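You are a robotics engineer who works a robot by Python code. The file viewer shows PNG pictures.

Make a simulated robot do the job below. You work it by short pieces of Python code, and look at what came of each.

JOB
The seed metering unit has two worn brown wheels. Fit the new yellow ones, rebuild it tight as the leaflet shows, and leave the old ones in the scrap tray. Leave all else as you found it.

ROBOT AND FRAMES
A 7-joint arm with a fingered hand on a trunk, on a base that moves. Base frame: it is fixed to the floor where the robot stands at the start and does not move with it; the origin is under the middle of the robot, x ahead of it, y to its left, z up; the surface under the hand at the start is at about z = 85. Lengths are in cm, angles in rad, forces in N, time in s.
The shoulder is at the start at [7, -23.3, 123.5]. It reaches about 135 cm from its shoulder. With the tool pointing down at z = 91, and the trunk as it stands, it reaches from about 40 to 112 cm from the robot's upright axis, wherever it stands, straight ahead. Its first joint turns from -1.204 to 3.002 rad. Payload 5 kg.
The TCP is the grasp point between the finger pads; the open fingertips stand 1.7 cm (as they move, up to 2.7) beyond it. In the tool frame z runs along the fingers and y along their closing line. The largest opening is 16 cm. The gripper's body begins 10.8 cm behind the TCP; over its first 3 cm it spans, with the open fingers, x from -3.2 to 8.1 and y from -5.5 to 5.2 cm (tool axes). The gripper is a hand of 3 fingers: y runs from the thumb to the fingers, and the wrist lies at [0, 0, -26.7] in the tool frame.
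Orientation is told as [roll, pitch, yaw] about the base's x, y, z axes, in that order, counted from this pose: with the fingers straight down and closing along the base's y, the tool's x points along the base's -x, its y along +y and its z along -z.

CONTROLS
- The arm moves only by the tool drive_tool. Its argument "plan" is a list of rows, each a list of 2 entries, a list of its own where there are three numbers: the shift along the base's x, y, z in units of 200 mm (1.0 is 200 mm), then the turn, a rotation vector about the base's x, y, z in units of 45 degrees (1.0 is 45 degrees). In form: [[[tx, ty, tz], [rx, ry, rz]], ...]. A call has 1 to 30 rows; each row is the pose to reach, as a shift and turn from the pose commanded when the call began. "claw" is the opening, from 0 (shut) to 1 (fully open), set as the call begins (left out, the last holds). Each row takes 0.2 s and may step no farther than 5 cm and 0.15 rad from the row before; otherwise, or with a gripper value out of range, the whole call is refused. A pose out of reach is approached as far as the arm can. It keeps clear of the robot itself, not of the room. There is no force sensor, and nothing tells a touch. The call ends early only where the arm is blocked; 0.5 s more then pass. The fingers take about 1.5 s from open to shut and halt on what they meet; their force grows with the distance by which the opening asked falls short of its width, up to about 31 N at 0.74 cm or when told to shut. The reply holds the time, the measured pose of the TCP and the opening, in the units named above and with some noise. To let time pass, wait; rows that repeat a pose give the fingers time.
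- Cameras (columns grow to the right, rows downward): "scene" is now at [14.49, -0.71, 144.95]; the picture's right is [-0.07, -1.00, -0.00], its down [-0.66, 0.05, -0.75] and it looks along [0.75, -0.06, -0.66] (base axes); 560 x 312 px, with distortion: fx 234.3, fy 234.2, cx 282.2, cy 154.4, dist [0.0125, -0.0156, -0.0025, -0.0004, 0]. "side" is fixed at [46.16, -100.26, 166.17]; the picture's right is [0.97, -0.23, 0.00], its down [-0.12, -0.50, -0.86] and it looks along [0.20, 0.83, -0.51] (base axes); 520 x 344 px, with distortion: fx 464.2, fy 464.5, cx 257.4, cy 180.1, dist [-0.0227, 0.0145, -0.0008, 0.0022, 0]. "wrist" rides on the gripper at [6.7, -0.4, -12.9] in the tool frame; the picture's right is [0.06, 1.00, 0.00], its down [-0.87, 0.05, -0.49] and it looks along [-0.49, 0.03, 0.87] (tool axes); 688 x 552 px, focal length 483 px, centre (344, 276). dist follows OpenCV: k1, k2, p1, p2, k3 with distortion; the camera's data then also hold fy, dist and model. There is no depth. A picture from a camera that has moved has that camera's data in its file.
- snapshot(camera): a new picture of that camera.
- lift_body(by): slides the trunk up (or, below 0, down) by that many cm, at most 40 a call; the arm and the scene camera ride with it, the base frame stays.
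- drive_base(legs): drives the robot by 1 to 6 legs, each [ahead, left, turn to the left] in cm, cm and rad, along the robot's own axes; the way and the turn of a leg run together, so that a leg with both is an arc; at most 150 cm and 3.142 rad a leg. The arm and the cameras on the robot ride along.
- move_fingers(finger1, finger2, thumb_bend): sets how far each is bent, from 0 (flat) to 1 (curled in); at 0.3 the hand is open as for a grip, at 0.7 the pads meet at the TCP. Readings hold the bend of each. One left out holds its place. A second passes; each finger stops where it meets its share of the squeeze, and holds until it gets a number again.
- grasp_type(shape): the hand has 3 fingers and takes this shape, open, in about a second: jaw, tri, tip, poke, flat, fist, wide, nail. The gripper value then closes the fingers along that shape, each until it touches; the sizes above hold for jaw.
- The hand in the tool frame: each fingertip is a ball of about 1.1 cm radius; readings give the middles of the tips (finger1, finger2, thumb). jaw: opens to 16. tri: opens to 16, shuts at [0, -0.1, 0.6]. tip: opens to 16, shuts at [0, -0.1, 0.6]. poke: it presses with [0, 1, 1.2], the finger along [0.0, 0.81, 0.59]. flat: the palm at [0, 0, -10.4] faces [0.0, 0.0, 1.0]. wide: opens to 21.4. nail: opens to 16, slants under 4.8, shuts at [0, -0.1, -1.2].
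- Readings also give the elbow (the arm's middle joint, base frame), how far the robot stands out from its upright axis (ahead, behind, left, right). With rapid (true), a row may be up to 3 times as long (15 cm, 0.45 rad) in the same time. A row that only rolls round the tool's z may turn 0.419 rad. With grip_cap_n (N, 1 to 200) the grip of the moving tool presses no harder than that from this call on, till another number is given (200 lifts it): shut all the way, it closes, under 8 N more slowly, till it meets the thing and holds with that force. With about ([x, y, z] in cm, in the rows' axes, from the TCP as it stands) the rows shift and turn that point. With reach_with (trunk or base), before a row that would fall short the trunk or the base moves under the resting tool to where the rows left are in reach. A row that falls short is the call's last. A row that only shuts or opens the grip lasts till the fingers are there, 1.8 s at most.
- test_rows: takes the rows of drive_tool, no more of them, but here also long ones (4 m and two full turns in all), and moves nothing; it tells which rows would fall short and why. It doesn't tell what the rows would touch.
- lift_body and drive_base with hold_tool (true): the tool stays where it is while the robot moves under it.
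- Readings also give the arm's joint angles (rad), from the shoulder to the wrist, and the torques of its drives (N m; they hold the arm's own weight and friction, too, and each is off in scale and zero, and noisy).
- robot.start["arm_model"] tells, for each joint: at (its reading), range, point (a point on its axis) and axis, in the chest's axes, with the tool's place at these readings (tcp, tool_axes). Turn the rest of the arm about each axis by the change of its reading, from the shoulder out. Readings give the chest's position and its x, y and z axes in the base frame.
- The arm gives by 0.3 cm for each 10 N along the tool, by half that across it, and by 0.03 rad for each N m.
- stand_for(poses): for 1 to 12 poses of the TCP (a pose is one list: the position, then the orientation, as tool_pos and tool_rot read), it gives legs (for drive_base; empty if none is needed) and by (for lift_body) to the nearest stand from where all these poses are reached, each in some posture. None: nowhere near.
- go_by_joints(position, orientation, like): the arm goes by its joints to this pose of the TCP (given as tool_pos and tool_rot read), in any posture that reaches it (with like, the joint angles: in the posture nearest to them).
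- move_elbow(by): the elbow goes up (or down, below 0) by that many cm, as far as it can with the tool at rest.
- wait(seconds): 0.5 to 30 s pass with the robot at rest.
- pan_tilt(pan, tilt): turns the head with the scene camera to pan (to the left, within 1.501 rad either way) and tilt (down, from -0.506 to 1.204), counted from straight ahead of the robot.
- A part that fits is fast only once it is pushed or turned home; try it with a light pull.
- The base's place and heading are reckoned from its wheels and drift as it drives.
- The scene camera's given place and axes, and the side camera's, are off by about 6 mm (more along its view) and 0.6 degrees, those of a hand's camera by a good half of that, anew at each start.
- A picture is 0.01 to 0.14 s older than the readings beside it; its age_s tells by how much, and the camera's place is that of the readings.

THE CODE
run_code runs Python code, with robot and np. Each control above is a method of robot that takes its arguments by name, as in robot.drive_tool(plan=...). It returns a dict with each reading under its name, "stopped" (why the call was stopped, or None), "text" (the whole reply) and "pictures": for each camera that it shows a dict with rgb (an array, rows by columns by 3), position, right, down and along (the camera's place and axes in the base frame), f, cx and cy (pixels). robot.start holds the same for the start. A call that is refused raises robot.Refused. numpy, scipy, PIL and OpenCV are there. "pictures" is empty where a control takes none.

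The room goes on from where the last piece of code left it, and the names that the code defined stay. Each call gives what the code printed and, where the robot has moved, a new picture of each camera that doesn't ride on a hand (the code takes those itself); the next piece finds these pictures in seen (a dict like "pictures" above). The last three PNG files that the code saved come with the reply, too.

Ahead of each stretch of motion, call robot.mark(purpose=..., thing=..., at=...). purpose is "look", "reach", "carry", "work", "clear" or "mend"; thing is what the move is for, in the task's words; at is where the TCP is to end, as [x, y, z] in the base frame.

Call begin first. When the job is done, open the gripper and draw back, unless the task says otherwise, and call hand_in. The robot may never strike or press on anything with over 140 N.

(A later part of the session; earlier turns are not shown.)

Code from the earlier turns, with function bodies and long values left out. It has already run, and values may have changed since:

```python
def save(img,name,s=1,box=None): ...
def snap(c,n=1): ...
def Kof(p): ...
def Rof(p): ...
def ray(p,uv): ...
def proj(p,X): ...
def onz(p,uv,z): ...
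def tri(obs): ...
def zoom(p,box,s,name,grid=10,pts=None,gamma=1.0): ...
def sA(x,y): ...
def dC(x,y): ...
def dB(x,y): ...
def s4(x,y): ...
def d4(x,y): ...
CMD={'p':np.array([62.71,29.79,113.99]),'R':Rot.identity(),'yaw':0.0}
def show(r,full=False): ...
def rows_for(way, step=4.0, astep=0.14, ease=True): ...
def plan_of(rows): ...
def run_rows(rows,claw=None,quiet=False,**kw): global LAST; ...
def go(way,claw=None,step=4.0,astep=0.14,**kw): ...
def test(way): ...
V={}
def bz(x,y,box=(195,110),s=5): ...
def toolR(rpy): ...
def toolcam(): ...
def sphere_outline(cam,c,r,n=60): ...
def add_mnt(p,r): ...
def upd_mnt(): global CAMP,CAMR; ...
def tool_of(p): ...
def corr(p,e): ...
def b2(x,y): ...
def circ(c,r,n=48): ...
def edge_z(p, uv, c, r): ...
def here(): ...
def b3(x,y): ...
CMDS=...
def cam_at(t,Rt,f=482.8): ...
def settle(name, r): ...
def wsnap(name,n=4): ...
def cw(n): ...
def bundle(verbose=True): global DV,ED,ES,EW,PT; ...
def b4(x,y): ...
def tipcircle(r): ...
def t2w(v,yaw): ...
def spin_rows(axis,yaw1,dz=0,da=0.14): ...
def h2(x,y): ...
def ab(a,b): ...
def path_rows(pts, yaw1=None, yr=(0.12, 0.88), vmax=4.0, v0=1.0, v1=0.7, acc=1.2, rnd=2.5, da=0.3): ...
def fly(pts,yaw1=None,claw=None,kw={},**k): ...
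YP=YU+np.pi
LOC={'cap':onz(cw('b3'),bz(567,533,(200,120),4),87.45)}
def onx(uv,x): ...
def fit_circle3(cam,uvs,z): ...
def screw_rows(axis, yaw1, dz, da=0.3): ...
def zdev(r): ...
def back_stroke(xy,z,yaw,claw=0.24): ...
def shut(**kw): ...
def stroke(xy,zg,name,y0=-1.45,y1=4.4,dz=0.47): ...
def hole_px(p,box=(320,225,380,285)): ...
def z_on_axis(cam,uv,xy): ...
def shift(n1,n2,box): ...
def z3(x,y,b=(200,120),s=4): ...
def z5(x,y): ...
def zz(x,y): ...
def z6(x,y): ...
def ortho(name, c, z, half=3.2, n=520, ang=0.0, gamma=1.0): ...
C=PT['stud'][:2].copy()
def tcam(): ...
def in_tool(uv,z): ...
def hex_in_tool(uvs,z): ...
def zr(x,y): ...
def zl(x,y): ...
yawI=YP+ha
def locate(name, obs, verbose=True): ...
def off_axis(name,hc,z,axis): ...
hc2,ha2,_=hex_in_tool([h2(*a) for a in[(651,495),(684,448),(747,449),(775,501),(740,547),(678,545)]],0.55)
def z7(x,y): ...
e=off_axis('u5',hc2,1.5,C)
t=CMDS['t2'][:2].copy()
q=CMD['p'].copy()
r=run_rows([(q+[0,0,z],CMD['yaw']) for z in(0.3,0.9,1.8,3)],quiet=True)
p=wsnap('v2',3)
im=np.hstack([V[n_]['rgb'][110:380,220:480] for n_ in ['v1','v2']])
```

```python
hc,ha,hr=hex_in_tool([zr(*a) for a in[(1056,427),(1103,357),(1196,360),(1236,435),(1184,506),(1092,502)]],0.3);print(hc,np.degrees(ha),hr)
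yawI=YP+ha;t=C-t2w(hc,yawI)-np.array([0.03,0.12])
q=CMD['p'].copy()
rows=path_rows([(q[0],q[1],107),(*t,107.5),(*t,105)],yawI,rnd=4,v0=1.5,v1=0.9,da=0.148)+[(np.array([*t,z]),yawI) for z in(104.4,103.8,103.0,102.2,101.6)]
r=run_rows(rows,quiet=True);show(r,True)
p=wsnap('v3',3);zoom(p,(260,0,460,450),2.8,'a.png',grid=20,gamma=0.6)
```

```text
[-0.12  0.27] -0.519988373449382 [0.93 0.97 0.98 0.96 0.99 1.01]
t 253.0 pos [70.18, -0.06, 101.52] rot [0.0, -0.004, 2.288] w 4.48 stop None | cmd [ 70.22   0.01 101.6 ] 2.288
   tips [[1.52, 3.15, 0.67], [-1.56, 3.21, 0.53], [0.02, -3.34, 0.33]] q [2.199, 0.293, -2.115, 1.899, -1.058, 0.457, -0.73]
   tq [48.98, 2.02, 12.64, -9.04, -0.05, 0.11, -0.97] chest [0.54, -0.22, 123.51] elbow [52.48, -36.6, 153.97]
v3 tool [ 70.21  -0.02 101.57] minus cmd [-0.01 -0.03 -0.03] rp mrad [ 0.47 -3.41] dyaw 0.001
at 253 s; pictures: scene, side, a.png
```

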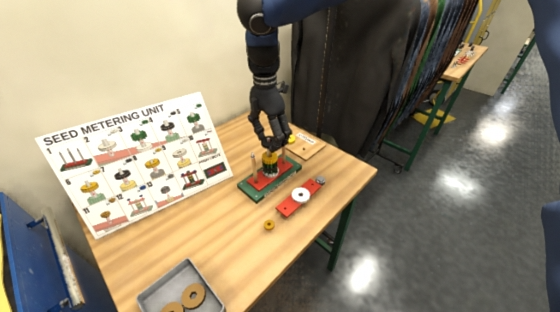

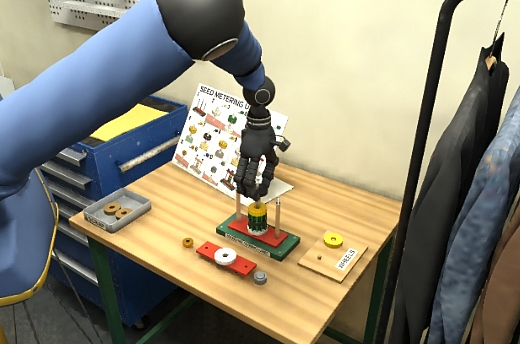

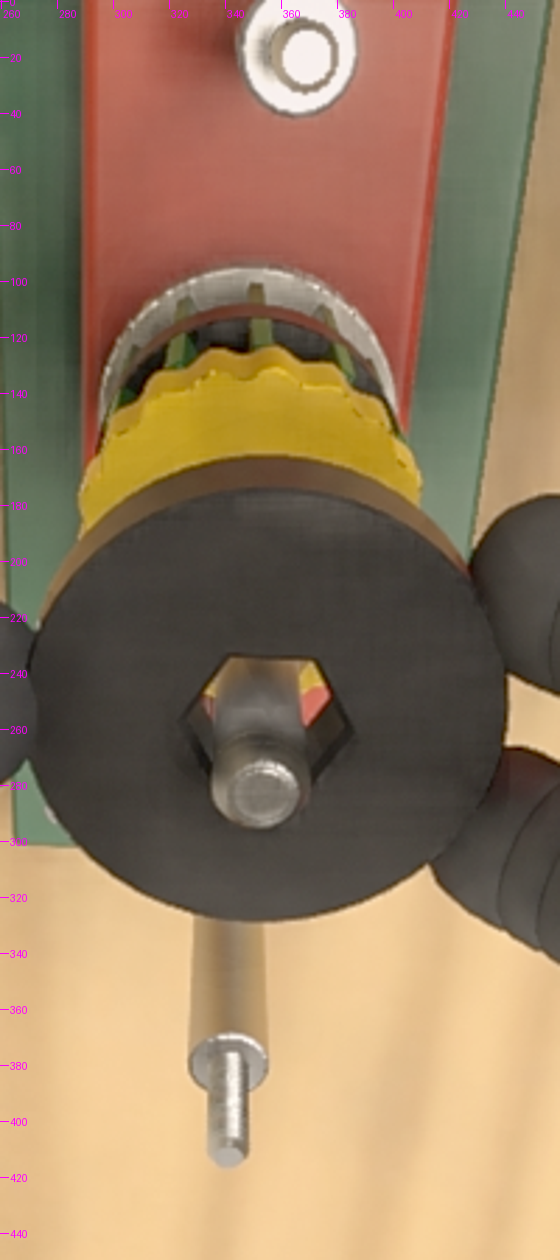

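```python
locate('v3',[('stud',z7(261,793)),('studL',z7(228,1156)),('studR',z7(307,58))])
e=off_axis('v3',hc,1.2,C);print('err',e)
def slide(e,zs_first,z_end,name):
    q=CMD['p']+[e[0],e[1],0]
    r=run_rows([(np.array([q[0],q[1],z]),CMD['yaw']) for z in zs_first],quiet=True);d=zdev(r);print('entry zdev',round(d,2))
    if d>0.3: return False
    z=zs_first[-1];n=max(1,int(np.ceil((z-z_end-0.25)/0.7)))
    r=run_rows([(np.array([q[0],q[1],zz_]),CMD['yaw']) for zz_ in list(np.linspace(z,z_end+0.25,n+1)[1:])+[z_end]],quiet=True);d=zdev(r);print('end zdev',round(d,2),r['tool_pos'])
    wsnap(name,2);return d<0.45
ok=slide(e,(101.2,100.8,100.4,100.0,99.7),97.02,'v4')
if ok:
    robot.mark(purpose='clear',thing='black spacer',at=[*C,106])
    r=run_rows([(CMD['p']+[0,0,0.1],CMD['yaw'])]*3,claw=0.39,quiet=True)
p=wsnap('v5',2)
im=np.hstack([V[n_]['rgb'][110:380,220:480] for n_ in ['v4' if 'v4' in V else 'v3','v5']])
zoom(im,(0,0,520,270),2.9,'a.png',grid=20,gamma=0.6)
```

```text
v3 true [ 70.24   0.04 101.63] dev [0.03 0.03 0.03] res [[0.1, 0.1], [-0.3, 0.2], [-0.1, -0.1]]
err [0.01 0.08]
entry zdev -0.04
end zdev 0.19 [70.29, 0.19, 97.12]
v4 tool [70.2   0.24 97.21] minus cmd [-0.03  0.15  0.19] rp mrad [ 0.8  -4.88] dyaw 0.0012
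v5 tool [70.35  0.17 97.12] minus cmd [ 0.12  0.07 -0.  ] rp mrad [ 0.07 -3.3 ] dyaw 0.0005
at 257 s; pictures: scene, side, a.png
```

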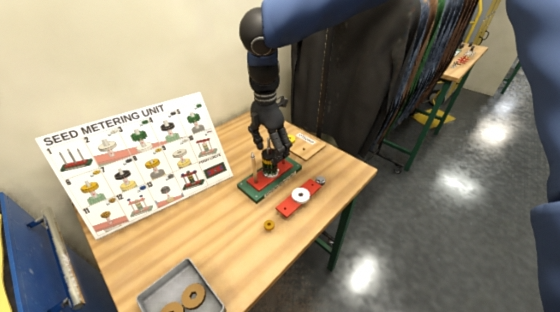

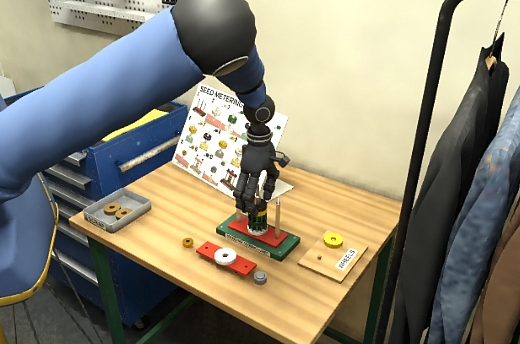

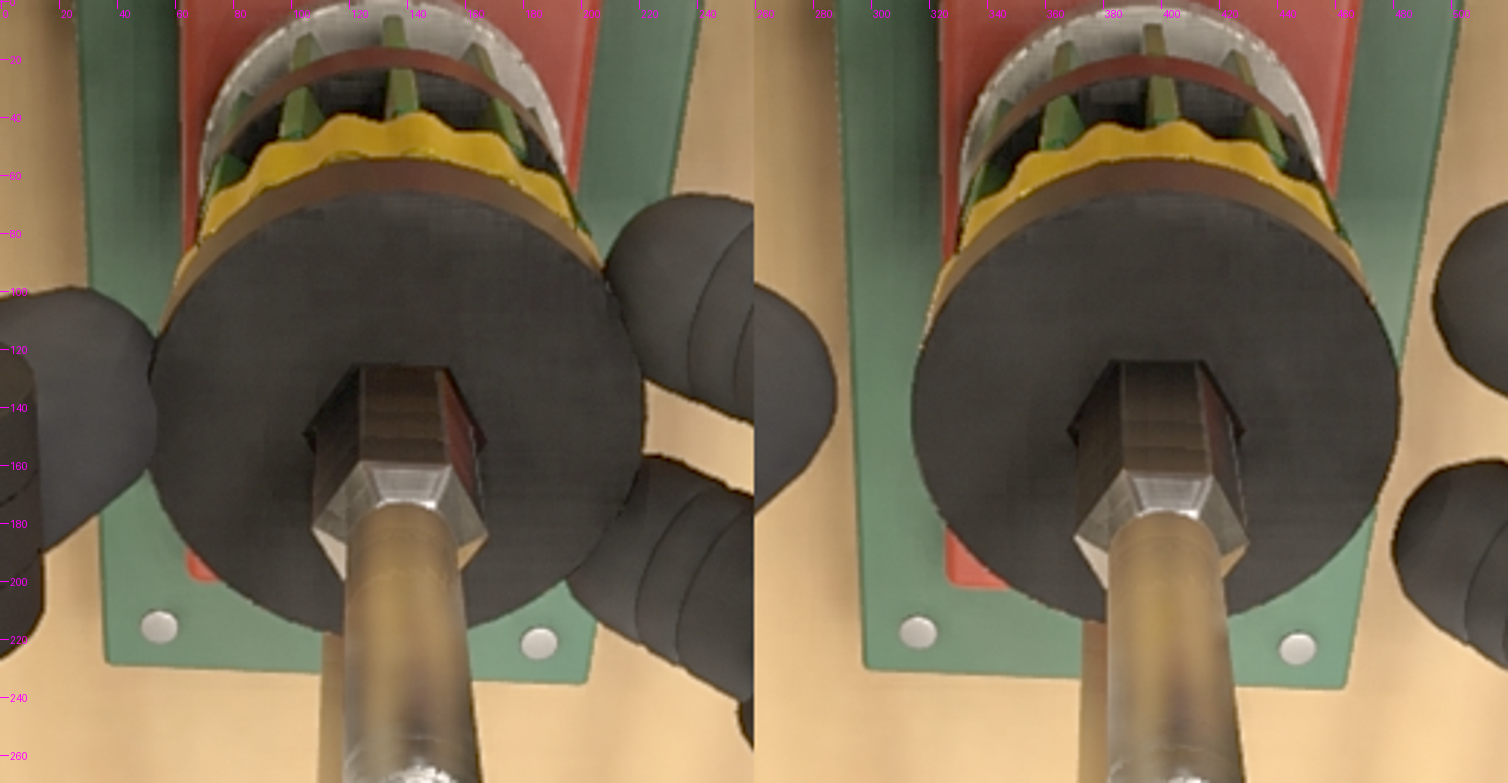

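```python
q=CMD['p'].copy();t=PT['y2'][:2]-np.array([0.05,0.0])
robot.mark(purpose='reach',thing='second yellow wheel',at=[*PT['y2'][:2],87.8])
r=fly([(q[0],q[1],107),(*ab(14,6),106),(*t,99),(*t,89.8)],YP,rnd=3,v1=0.6,kw=dict(quiet=True));show(r,True)
p=wsnap('x1',3);zoom(p,(200,60,520,380),3.4,'a.png',grid=20,gamma=0.8)
```

```text
t 259.8 pos [89.48, -8.19, 89.78] rot [0.0, -0.001, 2.297] w 6.22 stop None | cmd [89.22 -8.22 89.8 ] 2.297
   tips [[1.52, 4.11, 0.63], [-1.5, 4.29, 0.53], [0.06, -4.21, 0.52]] q [1.955, 0.269, -2.222, 1.426, -1.08, 0.436, -1.152]
   tq [60.8, 1.04, 14.69, -8.76, 0.17, -0.23, -0.96] chest [0.69, -0.38, 123.48] elbow [59.04, -35.28, 141.83]
x1 tool [89.43 -8.11 89.85] minus cmd [0.21 0.11 0.05] rp mrad [-0.18 -1.43] dyaw 0.0005
at 260 s; pictures: scene, side, a.png
```

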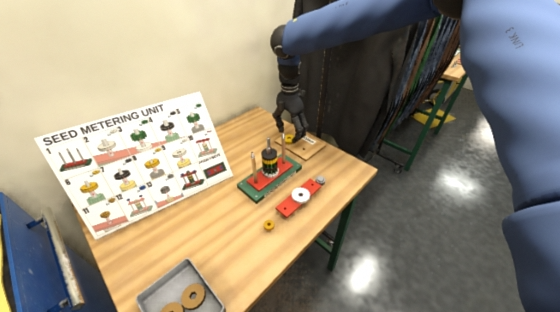

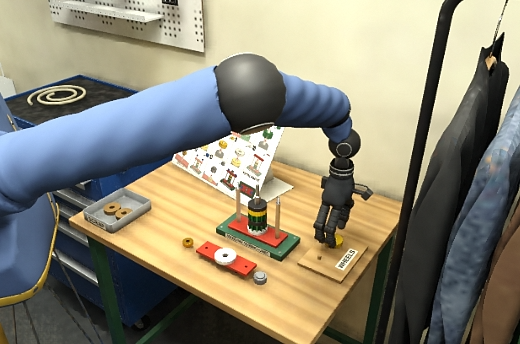

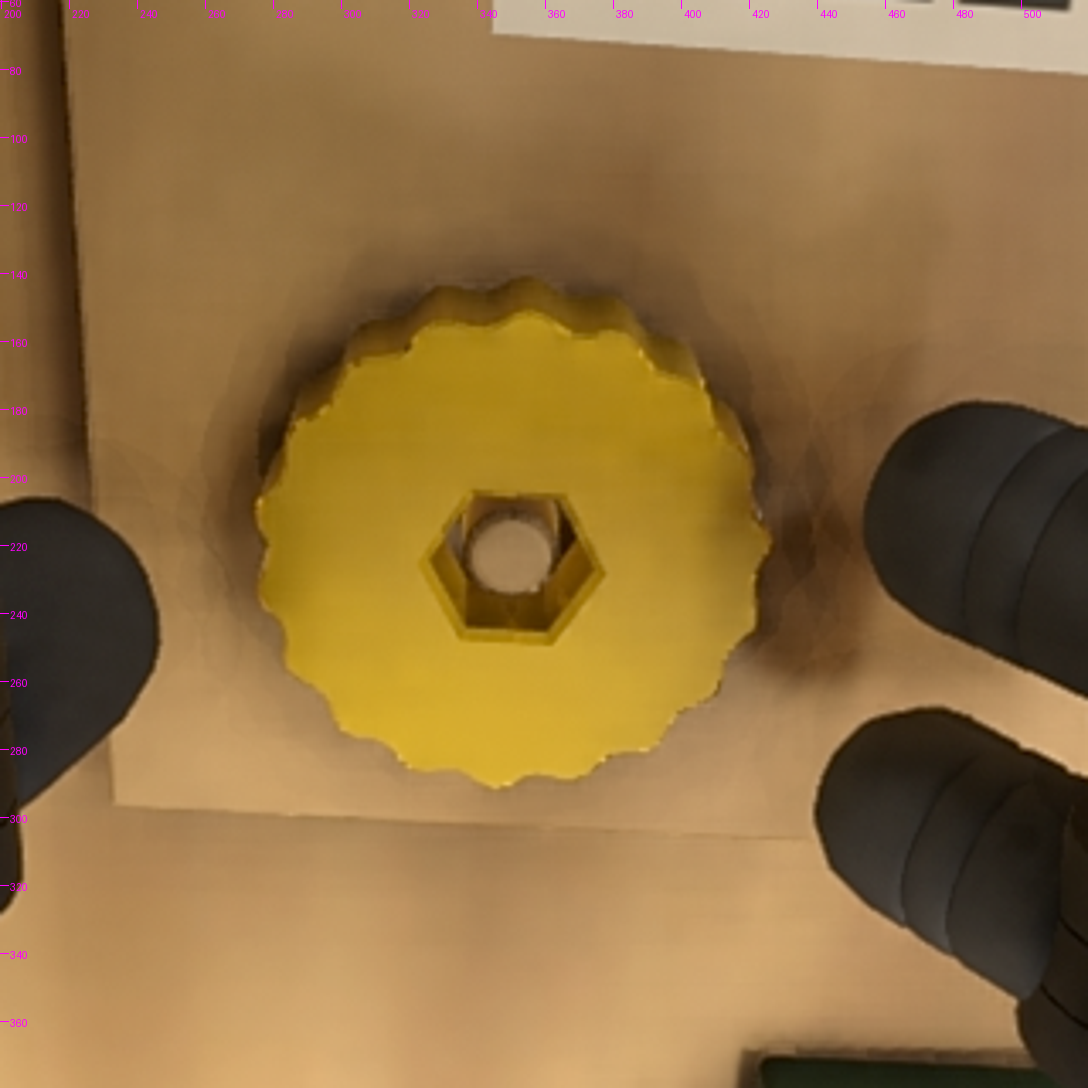

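```python
def z8(x,y): return bz(x,y,(200,60),3.4)
locate('x1',[('y2',z8(512,568)),('boardB',z8(114,804))])
e=off_axis('x1',[0,0.05],2.5,PT['y2']);print(e)
q=CMD['p']+[e[0],e[1],0]
r=fly([(q[0],q[1],87.74)],YP,v1=0.35,kw=dict(quiet=True));print(r['tool_pos'],zdev(r))
r=run_rows([(CMD['p'].copy(),CMD['yaw'])]*5,claw=0.0,quiet=True,grip_cap_n=15);show(r,True);print(tipcircle(r))
p=wsnap('x2',3)
robot.mark(purpose='carry',thing='second yellow wheel',at=[*C,98.7])
if tipcircle(r)[1]<3.65:
    q=CMD['p'].copy()
    r=run_rows([(q+[0,0,z],CMD['yaw']) for z in(0.3,0.9,1.8,3)],quiet=True);print(tipcircle(r))
p=wsnap('x3',3)
im=np.hstack([V[n_]['rgb'][110:380,220:480] for n_ in ['x2','x3']])
zoom(im,(0,0,520,270),2.9,'a.png',grid=20,gamma=0.8)
```

```text
x1 true [89.43 -8.13 89.87] dev [0.21 0.09 0.07] res [[0.4, 0.0], [-0.5, -0.0]]
[-0.12 -0.06]
[89.28, -8.35, 87.96] 0.20200129002947165
t 262.3 pos [89.25, -8.37, 87.95] rot [0.005, -0.001, 2.298] w 4.82 stop None | cmd [89.09 -8.27 87.74] 2.297
   tips [[1.55, 2.77, 0.57], [-1.5, 2.7, 0.62], [-0.01, -4.24, 0.53]] q [1.932, 0.271, -2.225, 1.426, -1.07, 0.419, -1.15]
   tq [57.32, 0.25, 12.87, -10.18, 0.61, -0.52, -0.93] chest [0.68, -0.44, 123.5] elbow [59.28, -35.3, 140.88]
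(array([ 0.1 , -0.59]), np.float64(3.6555214325829835))
x2 tool [89.18 -8.3  87.93] minus cmd [ 0.09 -0.02  0.19] rp mrad [ 3.87 -1.74] dyaw 0.0004
x3 tool [89.18 -8.3  87.93] minus cmd [ 0.09 -0.02  0.19] rp mrad [ 3.87 -1.74] dyaw 0.0004
at 262 s; pictures: scene, side, a.png
```

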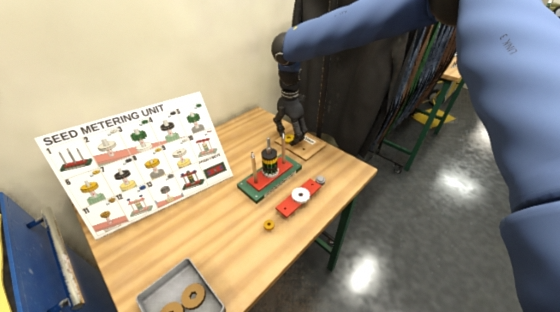

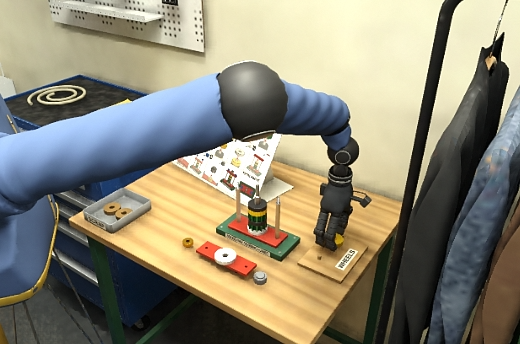

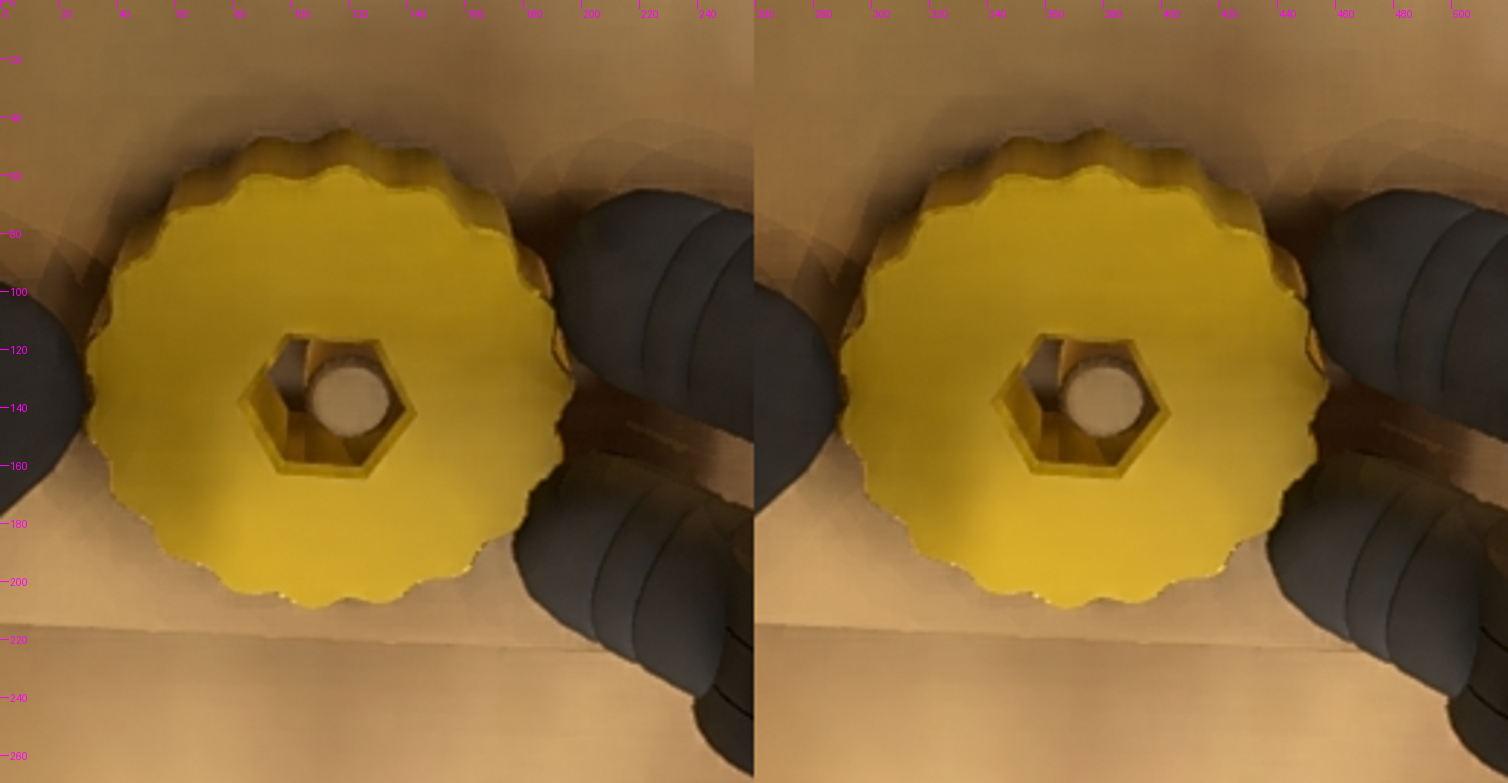

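```python
q=CMD['p'].copy()
r=run_rows([(q+[0,0,z],CMD['yaw']) for z in(0.15,0.22,0.22,0.22)],claw=0.0,quiet=True);show(r,True);print(tipcircle(r))
p=wsnap('x4',3)
im=np.hstack([V[n_]['rgb'][110:380,220:480] for n_ in ['x3','x4']])
zoom(im,(0,0,520,270),2.9,'a.png',grid=20,gamma=0.8)
```

```text
t 263.8 pos [89.09, -8.29, 88.12] rot [-0.001, -0.001, 2.296] w 4.34 stop None | cmd [89.09 -8.27 87.96] 2.297
   tips [[1.44, 2.65, 0.58], [-1.49, 2.64, 0.61], [0.01, -3.78, 0.55]] q [1.934, 0.274, -2.222, 1.433, -1.07, 0.414, -1.147]
   tq [60.78, 0.46, 12.64, -7.96, -0.05, 0.03, -1.4] chest [0.73, -0.43, 123.5] elbow [58.98, -35.67, 141.02]
(array([-0.01, -0.4 ]), np.float64(3.379574212972031))
x4 tool [89.08 -8.19 88.14] minus cmd [-0.01  0.09  0.18] rp mrad [-0.82 -1.79] dyaw 0.0001
at 264 s; pictures: scene, side, a.png
```

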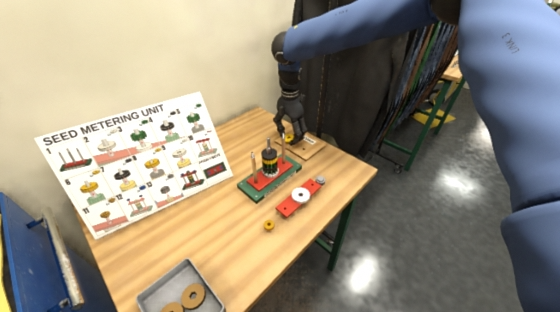

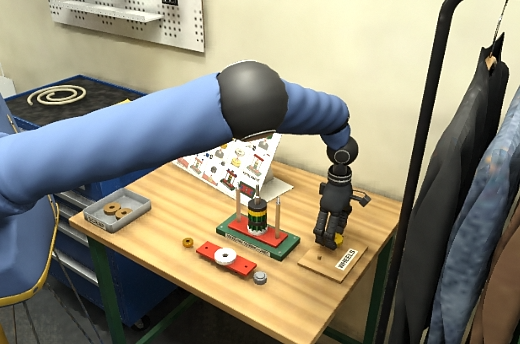

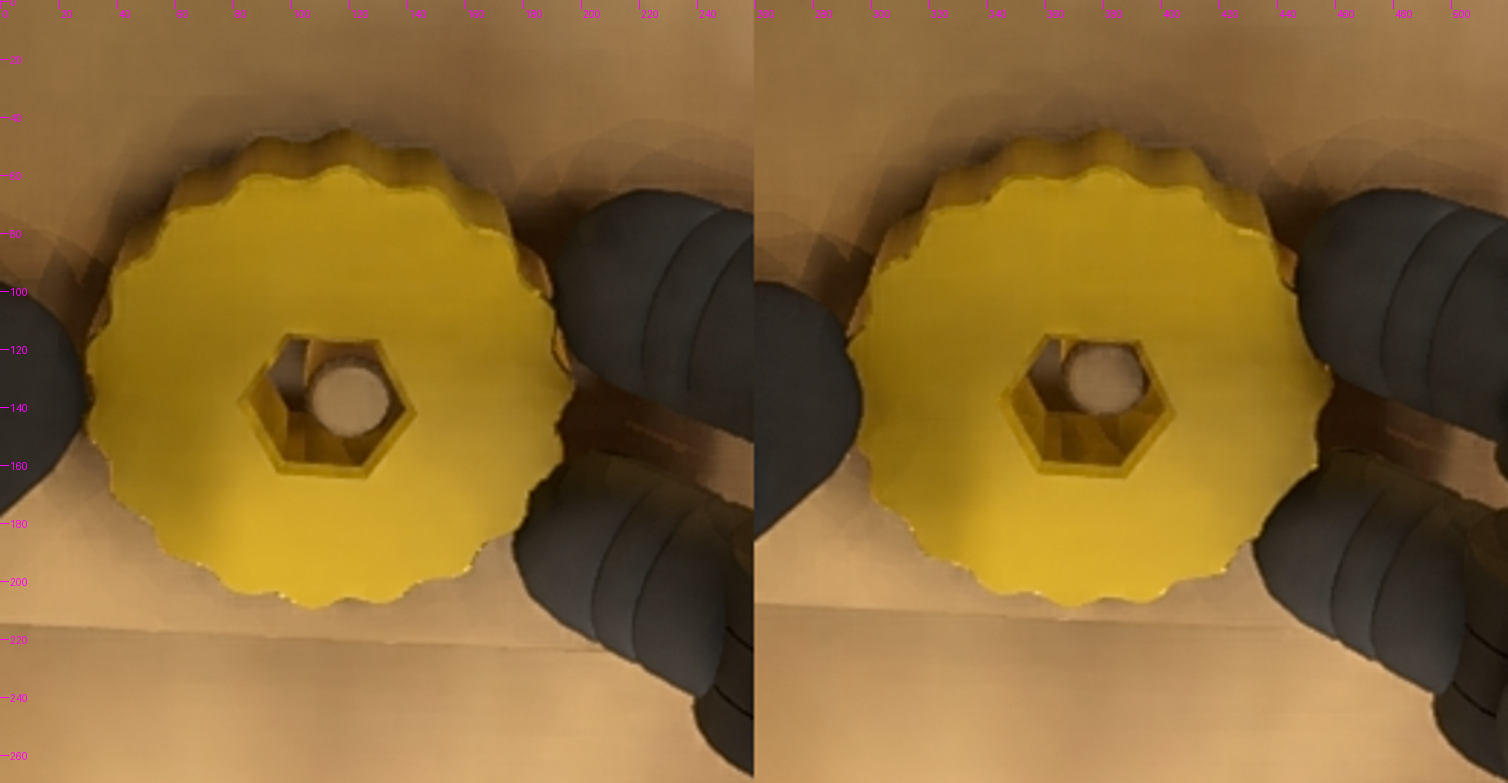

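```python
hc,ha,hr=hex_in_tool([zr(*a) for a in[(999,401),(1045,334),(1139,339),(1177,411),(1127,479),(1036,475)]],0.58);print(hc,np.degrees(ha),hr)
yawI=YP+ha;t=C-t2w(hc,yawI)-np.array([0.03,0.08])
q=CMD['p'].copy()
r=fly([(q[0],q[1],100),(*ab(13,5),107.5),(*t,108),(*t,105.2)],yawI,rnd=3,v0=0.3,acc=0.6,v1=0.5,da=0.148,kw=dict(quiet=True));show(r,True);print(tipcircle(r))
p=wsnap('x5',3);zoom(p,(260,0,460,450),2.8,'a.png',grid=20,gamma=0.8)
```

```text
[-0.01 -0.35] 0.2977856321868886 [0.93 0.95 0.96 0.95 0.97 0.99]
t 267.1 pos [69.77, -0.32, 105.28] rot [0.001, -0.002, 2.304] w 4.34 stop None | cmd [ 69.69  -0.27 105.2 ] 2.302
   tips [[1.5, 2.51, 0.59], [-1.49, 2.64, 0.61], [0.01, -3.78, 0.55]] q [2.175, 0.337, -1.997, 1.89, -1.196, 0.471, -0.784]
   tq [48.28, 2.63, 14.93, -9.97, 0.21, -0.14, -0.89] chest [0.67, -0.44, 123.47] elbow [52.47, -38.92, 153.05]
(array([-0.13, -0.43]), np.float64(3.3563116988745003))
x5 tool [ 69.75  -0.29 105.34] minus cmd [ 0.06 -0.02  0.14] rp mrad [ 2.53 -2.46] dyaw 0.0025
at 267 s; pictures: scene, side, a.png
```

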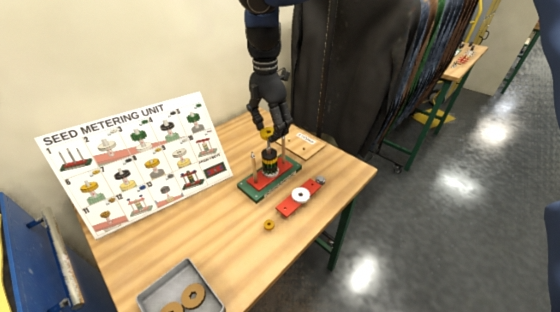

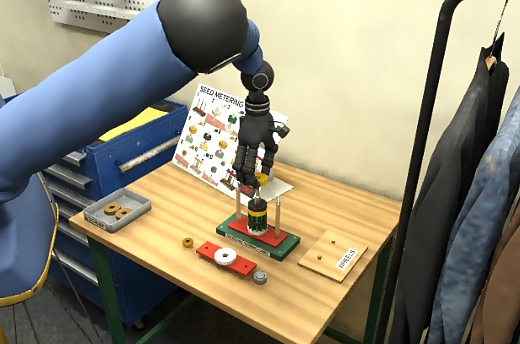

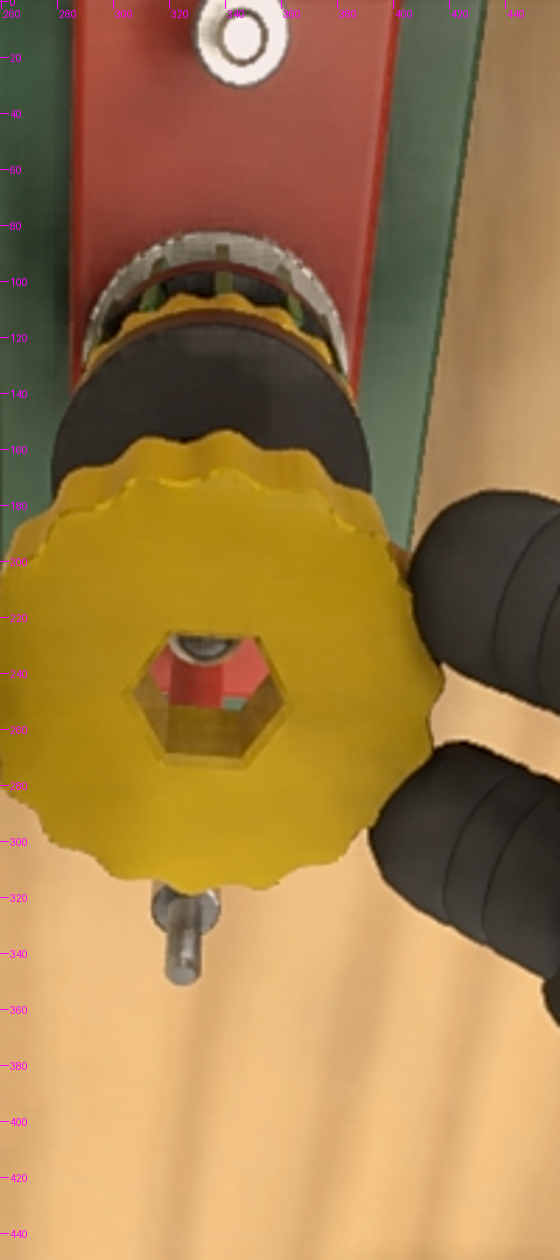

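```python
locate('x5',[('studR',z7(242,35)),('studL',z7(182,974))])
hc,ha,hr=hex_in_tool([z7(*a) for a in[(122,694),(167,630),(257,635),(293,704),(246,769),(157,765)]],0.58);print(hc,np.degrees(ha),hr)
e=off_axis('x5',hc,1.5,C);print('err',e)
ok=slide(e,(104.8,104.2,103.4,102.6,101.9,101.3,100.9,100.5,100.1),98.62,'x6')
if ok:
    robot.mark(purpose='clear',thing='second yellow wheel',at=[*C,106])
    r=run_rows([(CMD['p']+[0,0,0.1],CMD['yaw'])]*3,claw=0.42,quiet=True)
p=wsnap('x7',2)
im=np.hstack([V[n_]['rgb'][110:380,220:480] for n_ in ['x6' if 'x6' in V else 'x5','x7']])
zoom(im,(0,0,520,270),2.9,'a.png',grid=20,gamma=0.7)
```

```text
x5 true [ 69.73  -0.31 105.37] dev [ 0.04 -0.04  0.17] res [[0.2, -0.1], [-0.2, 0.2]]
[-0.   -0.38] 0.4687445270841459 [0.93 0.94 0.95 0.95 0.96 0.99]
err [-0.03  0.11]
entry zdev 0.2
end zdev 0.23 [69.66, -0.22, 98.85]
x6 tool [69.62 -0.15 98.85] minus cmd [-0.04  0.01  0.23] rp mrad [ 2.   -3.27] dyaw 0.0031
x7 tool [69.64 -0.14 98.88] minus cmd [-0.02  0.02  0.16] rp mrad [ 1.48 -2.74] dyaw 0.0031
at 271 s; pictures: scene, side, a.png
```

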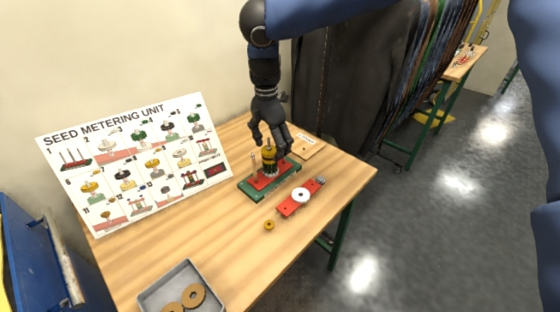

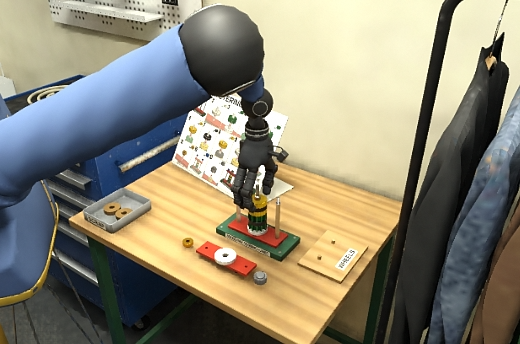

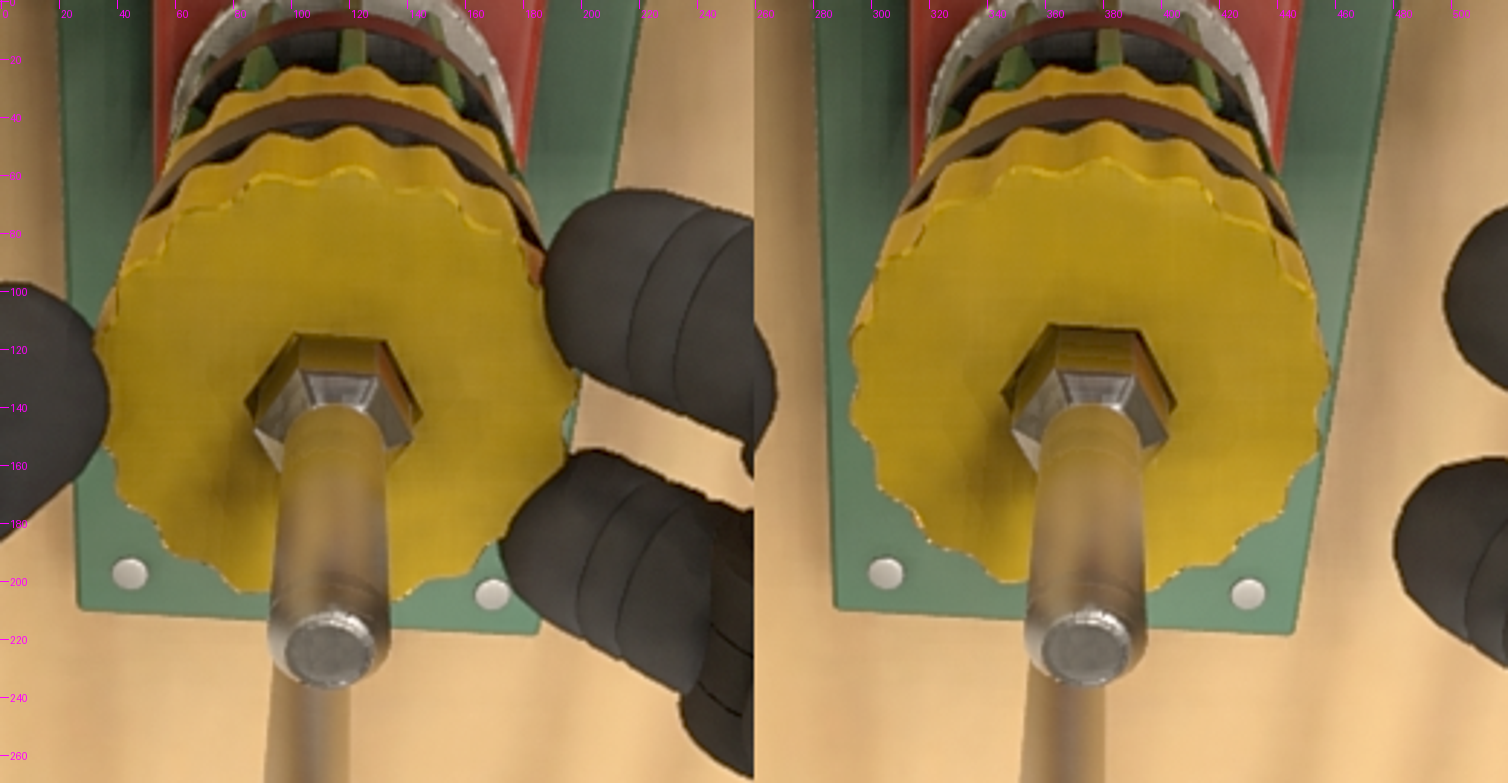

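```python
locate('x7',[('scrBL',zr(885,573)),('scrFL',zr(1247,594)),('stud',zr(1086,654))])
print('yellow2 top',z_on_axis(cw('x7'),zr(1088,397),C))
q=CMD['p'].copy();t=LOC['white'][:2]+np.array([0.03,0.0])
robot.mark(purpose='reach',thing='white washer',at=[*t,88.5])
r=fly([(q[0],q[1],107),(*t,105),(*t,88.4)],YP,claw=0.44,rnd=2.5,v1=0.4,kw=dict(quiet=True));show(r);print(zdev(r))
r=run_rows([(CMD['p'].copy(),CMD['yaw'])]*5,claw=0.0,quiet=True,grip_cap_n=15);show(r,True);print(tipcircle(r))
p=wsnap('y1',3)
robot.mark(purpose='carry',thing='white washer',at=[*C,99.4])
if 3.5<tipcircle(r)[1]<3.85:
    q=CMD['p'].copy()
    r=run_rows([(q+[0,0,z],CMD['yaw']) for z in(0.3,0.9,1.8,3)],quiet=True);print(tipcircle(r))
p=wsnap('y2',3)
im=np.hstack([V[n_]['rgb'][110:380,220:480] for n_ in ['y1','y2']])
zoom(im,(0,0,520,270),2.9,'a.png',grid=20,gamma=1.1)
```

```text
x7 true [69.71 -0.12 98.85] dev [0.06 0.04 0.13] res [[0.0, 0.4], [0.3, 0.1], [-0.3, -0.3]]
yellow2 top 98.12172719174141
t 274.0 pos [59.39, -8.95, 88.4] rot [0.0, -0.004, 2.295] w 6.98 stop None | cmd [59.29 -8.91 88.4 ] 2.297
   tips [[1.53, 4.62, 0.6], [-1.52, 4.53, 0.63], [-0.01, -4.65, 0.53]] q [2.0, 0.494, -2.089, 2.203, -1.108, 0.129, -0.654]
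0.10190163541528818
t 275.7 pos [59.4, -8.95, 88.45] rot [-0.001, -0.004, 2.295] w 4.81 stop None | cmd [59.29 -8.91 88.4 ] 2.297
   tips [[1.47, 3.38, 0.61], [-1.51, 3.41, 0.58], [-0.08, -3.56, 0.39]] q [2.002, 0.494, -2.089, 2.203, -1.108, 0.129, -0.654]
   tq [45.72, -1.42, 13.26, -5.11, -0.15, -0.1, -0.68] chest [0.57, -0.43, 123.58] elbow [54.13, -47.06, 143.06]
(array([-0.05,  0.08]), np.float64(3.63724737653956))
y1 tool [59.37 -8.89 88.55] minus cmd [0.08 0.02 0.15] rp mrad [-0.66 -2.9 ] dyaw -0.0012
(array([-0.05,  0.08]), np.float64(3.63724737653956))
y2 tool [59.4  -8.86 91.65] minus cmd [0.1  0.05 0.25] rp mrad [-0.18 -4.88] dyaw -0.0001
at 277 s; pictures: scene, side, a.png
```

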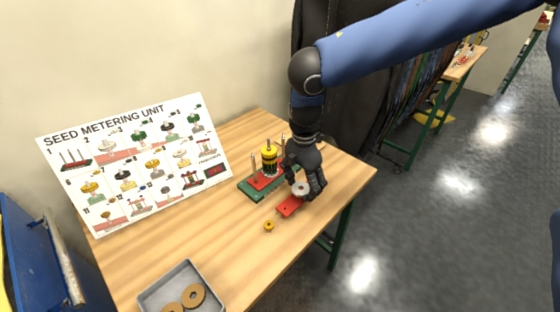

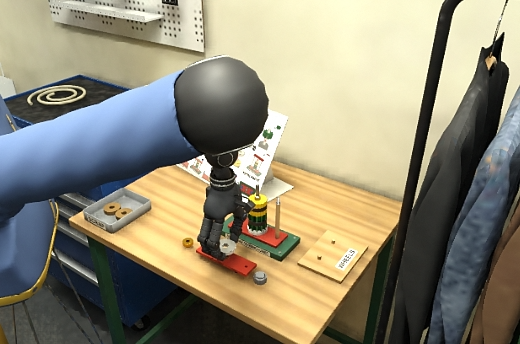

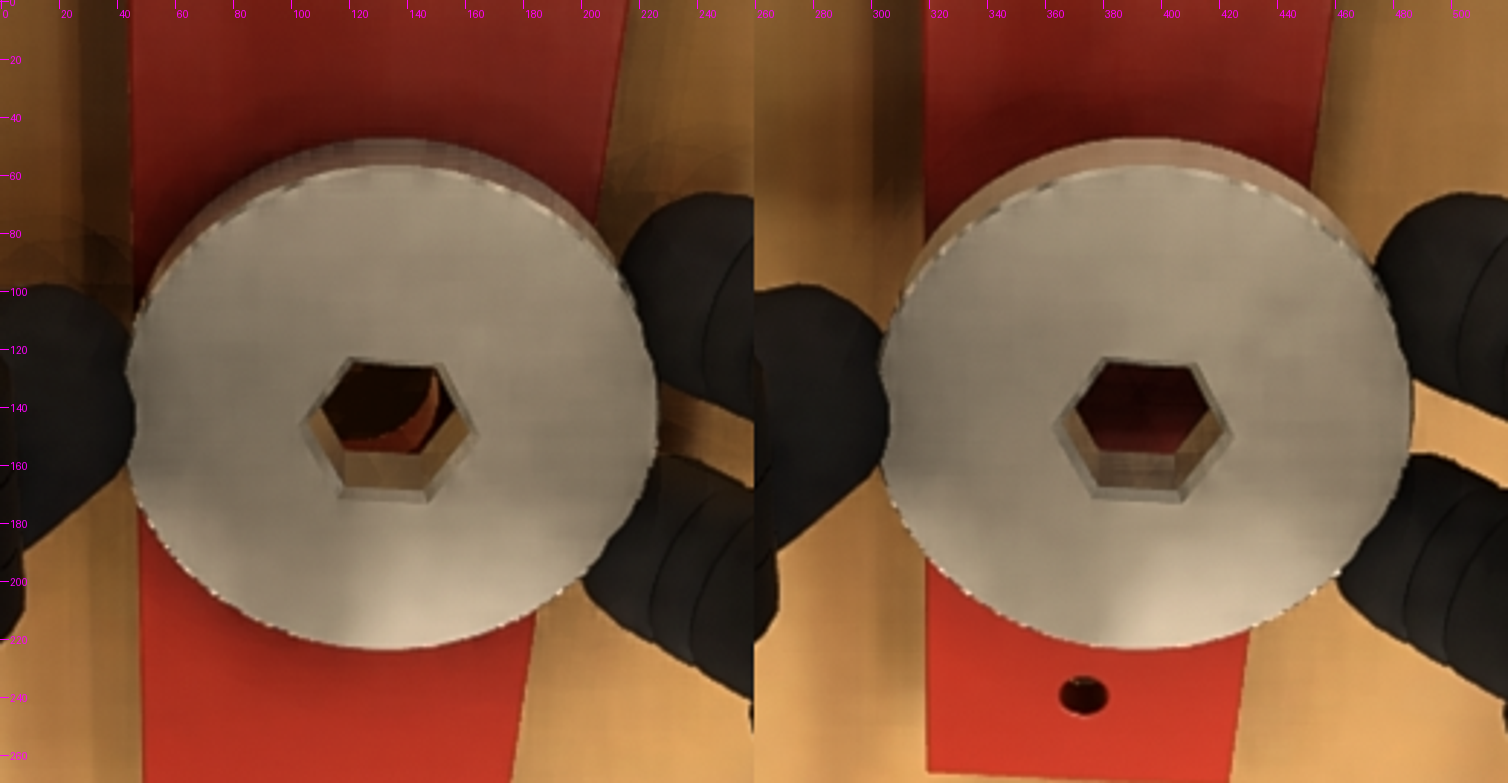

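```python
hc,ha,hr=hex_in_tool([zr(*a) for a in[(1053,425),(1102,355),(1195,360),(1235,435),(1184,505),(1091,501)]],0.3);print(hc,np.degrees(ha),hr)
yawI=YP+ha;t=C-t2w(hc,yawI)-np.array([0.03,0.06])
q=CMD['p'].copy()
rows=path_rows([(q[0],q[1],107),(*t,107.5),(*t,105)],yawI,rnd=4,v0=1.5,v1=0.9,da=0.148)+[(np.array([*t,z]),yawI) for z in(104.3,103.6,102.9,102.1,101.4)]
r=run_rows(rows,quiet=True);show(r,True)
p=wsnap('y3',3);zoom(p,(260,0,460,450),2.8,'a.png',grid=20,gamma=0.9)
```

```text
[-0.11  0.25] -0.27236833007331845 [0.95 0.98 0.97 0.96 1.   1.01]
t 280.6 pos [70.3, 0.11, 101.57] rot [-0.001, -0.004, 2.295] w 4.81 stop None | cmd [ 70.2    0.07 101.4 ] 2.292
   tips [[1.47, 3.38, 0.61], [-1.51, 3.41, 0.58], [-0.08, -3.56, 0.39]] q [2.124, 0.326, -2.011, 1.885, -1.171, 0.417, -0.768]
   tq [48.86, 2.95, 13.75, -8.14, 0.13, -0.18, -0.93] chest [0.63, -0.33, 123.44] elbow [53.73, -37.92, 150.76]
y3 tool [ 70.29   0.18 101.69] minus cmd [0.09 0.11 0.29] rp mrad [ 0.05 -4.65] dyaw 0.0042
at 281 s; pictures: scene, side, a.png
```

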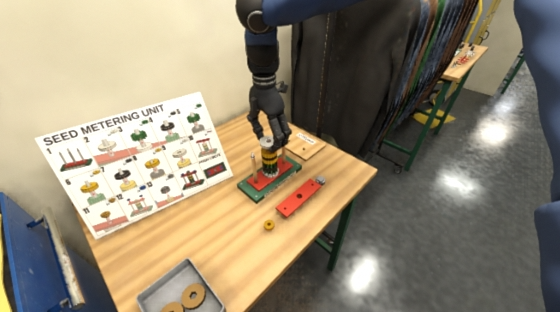

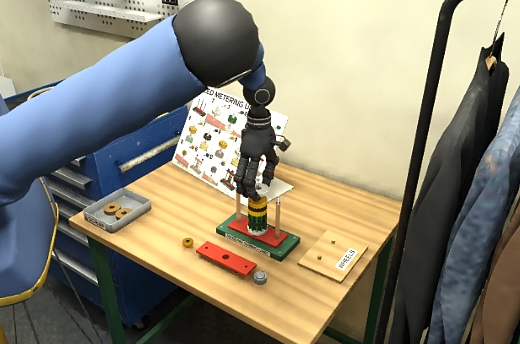

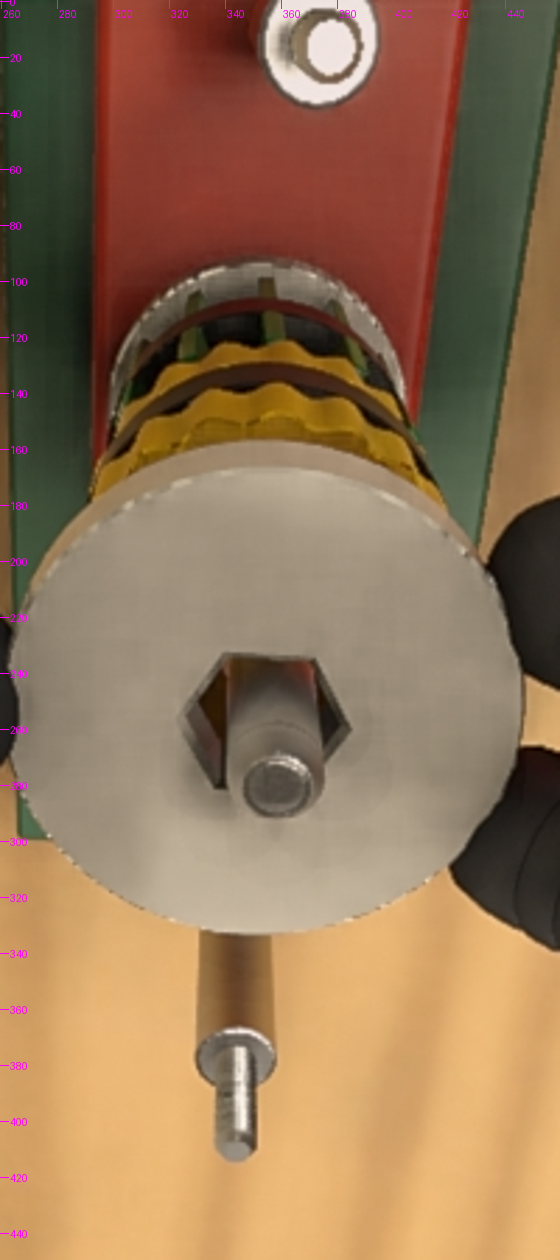

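```python
locate('y3',[('stud',z7(276,785)),('studL',z7(236,1150)),('studR',z7(329,48))])
e=off_axis('y3',hc,1.0,C);print('err',e)
q=CMD['p']+[e[0],e[1],0]
r=run_rows([(np.array([q[0],q[1],z]),CMD['yaw']) for z in(101.0,100.5,100.1,99.7,99.35,99.12)],quiet=True);d=zdev(r);print(r['tool_pos'],d)
p=wsnap('y4',2)
if d<0.45:
    robot.mark(purpose='clear',thing='white washer',at=[*C,106])
    r=run_rows([(CMD['p']+[0,0,0.1],CMD['yaw'])]*3,claw=0.44,quiet=True)
p=wsnap('y5',2)
im=np.hstack([V[n_]['rgb'][110:380,220:480] for n_ in ['y4','y5']])
zoom(im,(0,0,520,270),2.9,'a.png',grid=20,gamma=0.9)
```

```text
y3 true [ 70.3    0.2  101.67] dev [0.1  0.13 0.27] res [[0.0, -0.0], [-0.4, -0.1], [0.2, 0.1]]
err [-0.06 -0.07]
[70.23, 0.1, 99.17] 0.13027772826001183
y4 tool [70.22  0.18 99.25] minus cmd [0.09 0.18 0.13] rp mrad [-0.17 -4.28] dyaw 0.0041
y5 tool [70.3   0.02 99.38] minus cmd [0.16 0.02 0.16] rp mrad [-0.45 -4.47] dyaw 0.0035
at 283 s; pictures: scene, side, a.png
```

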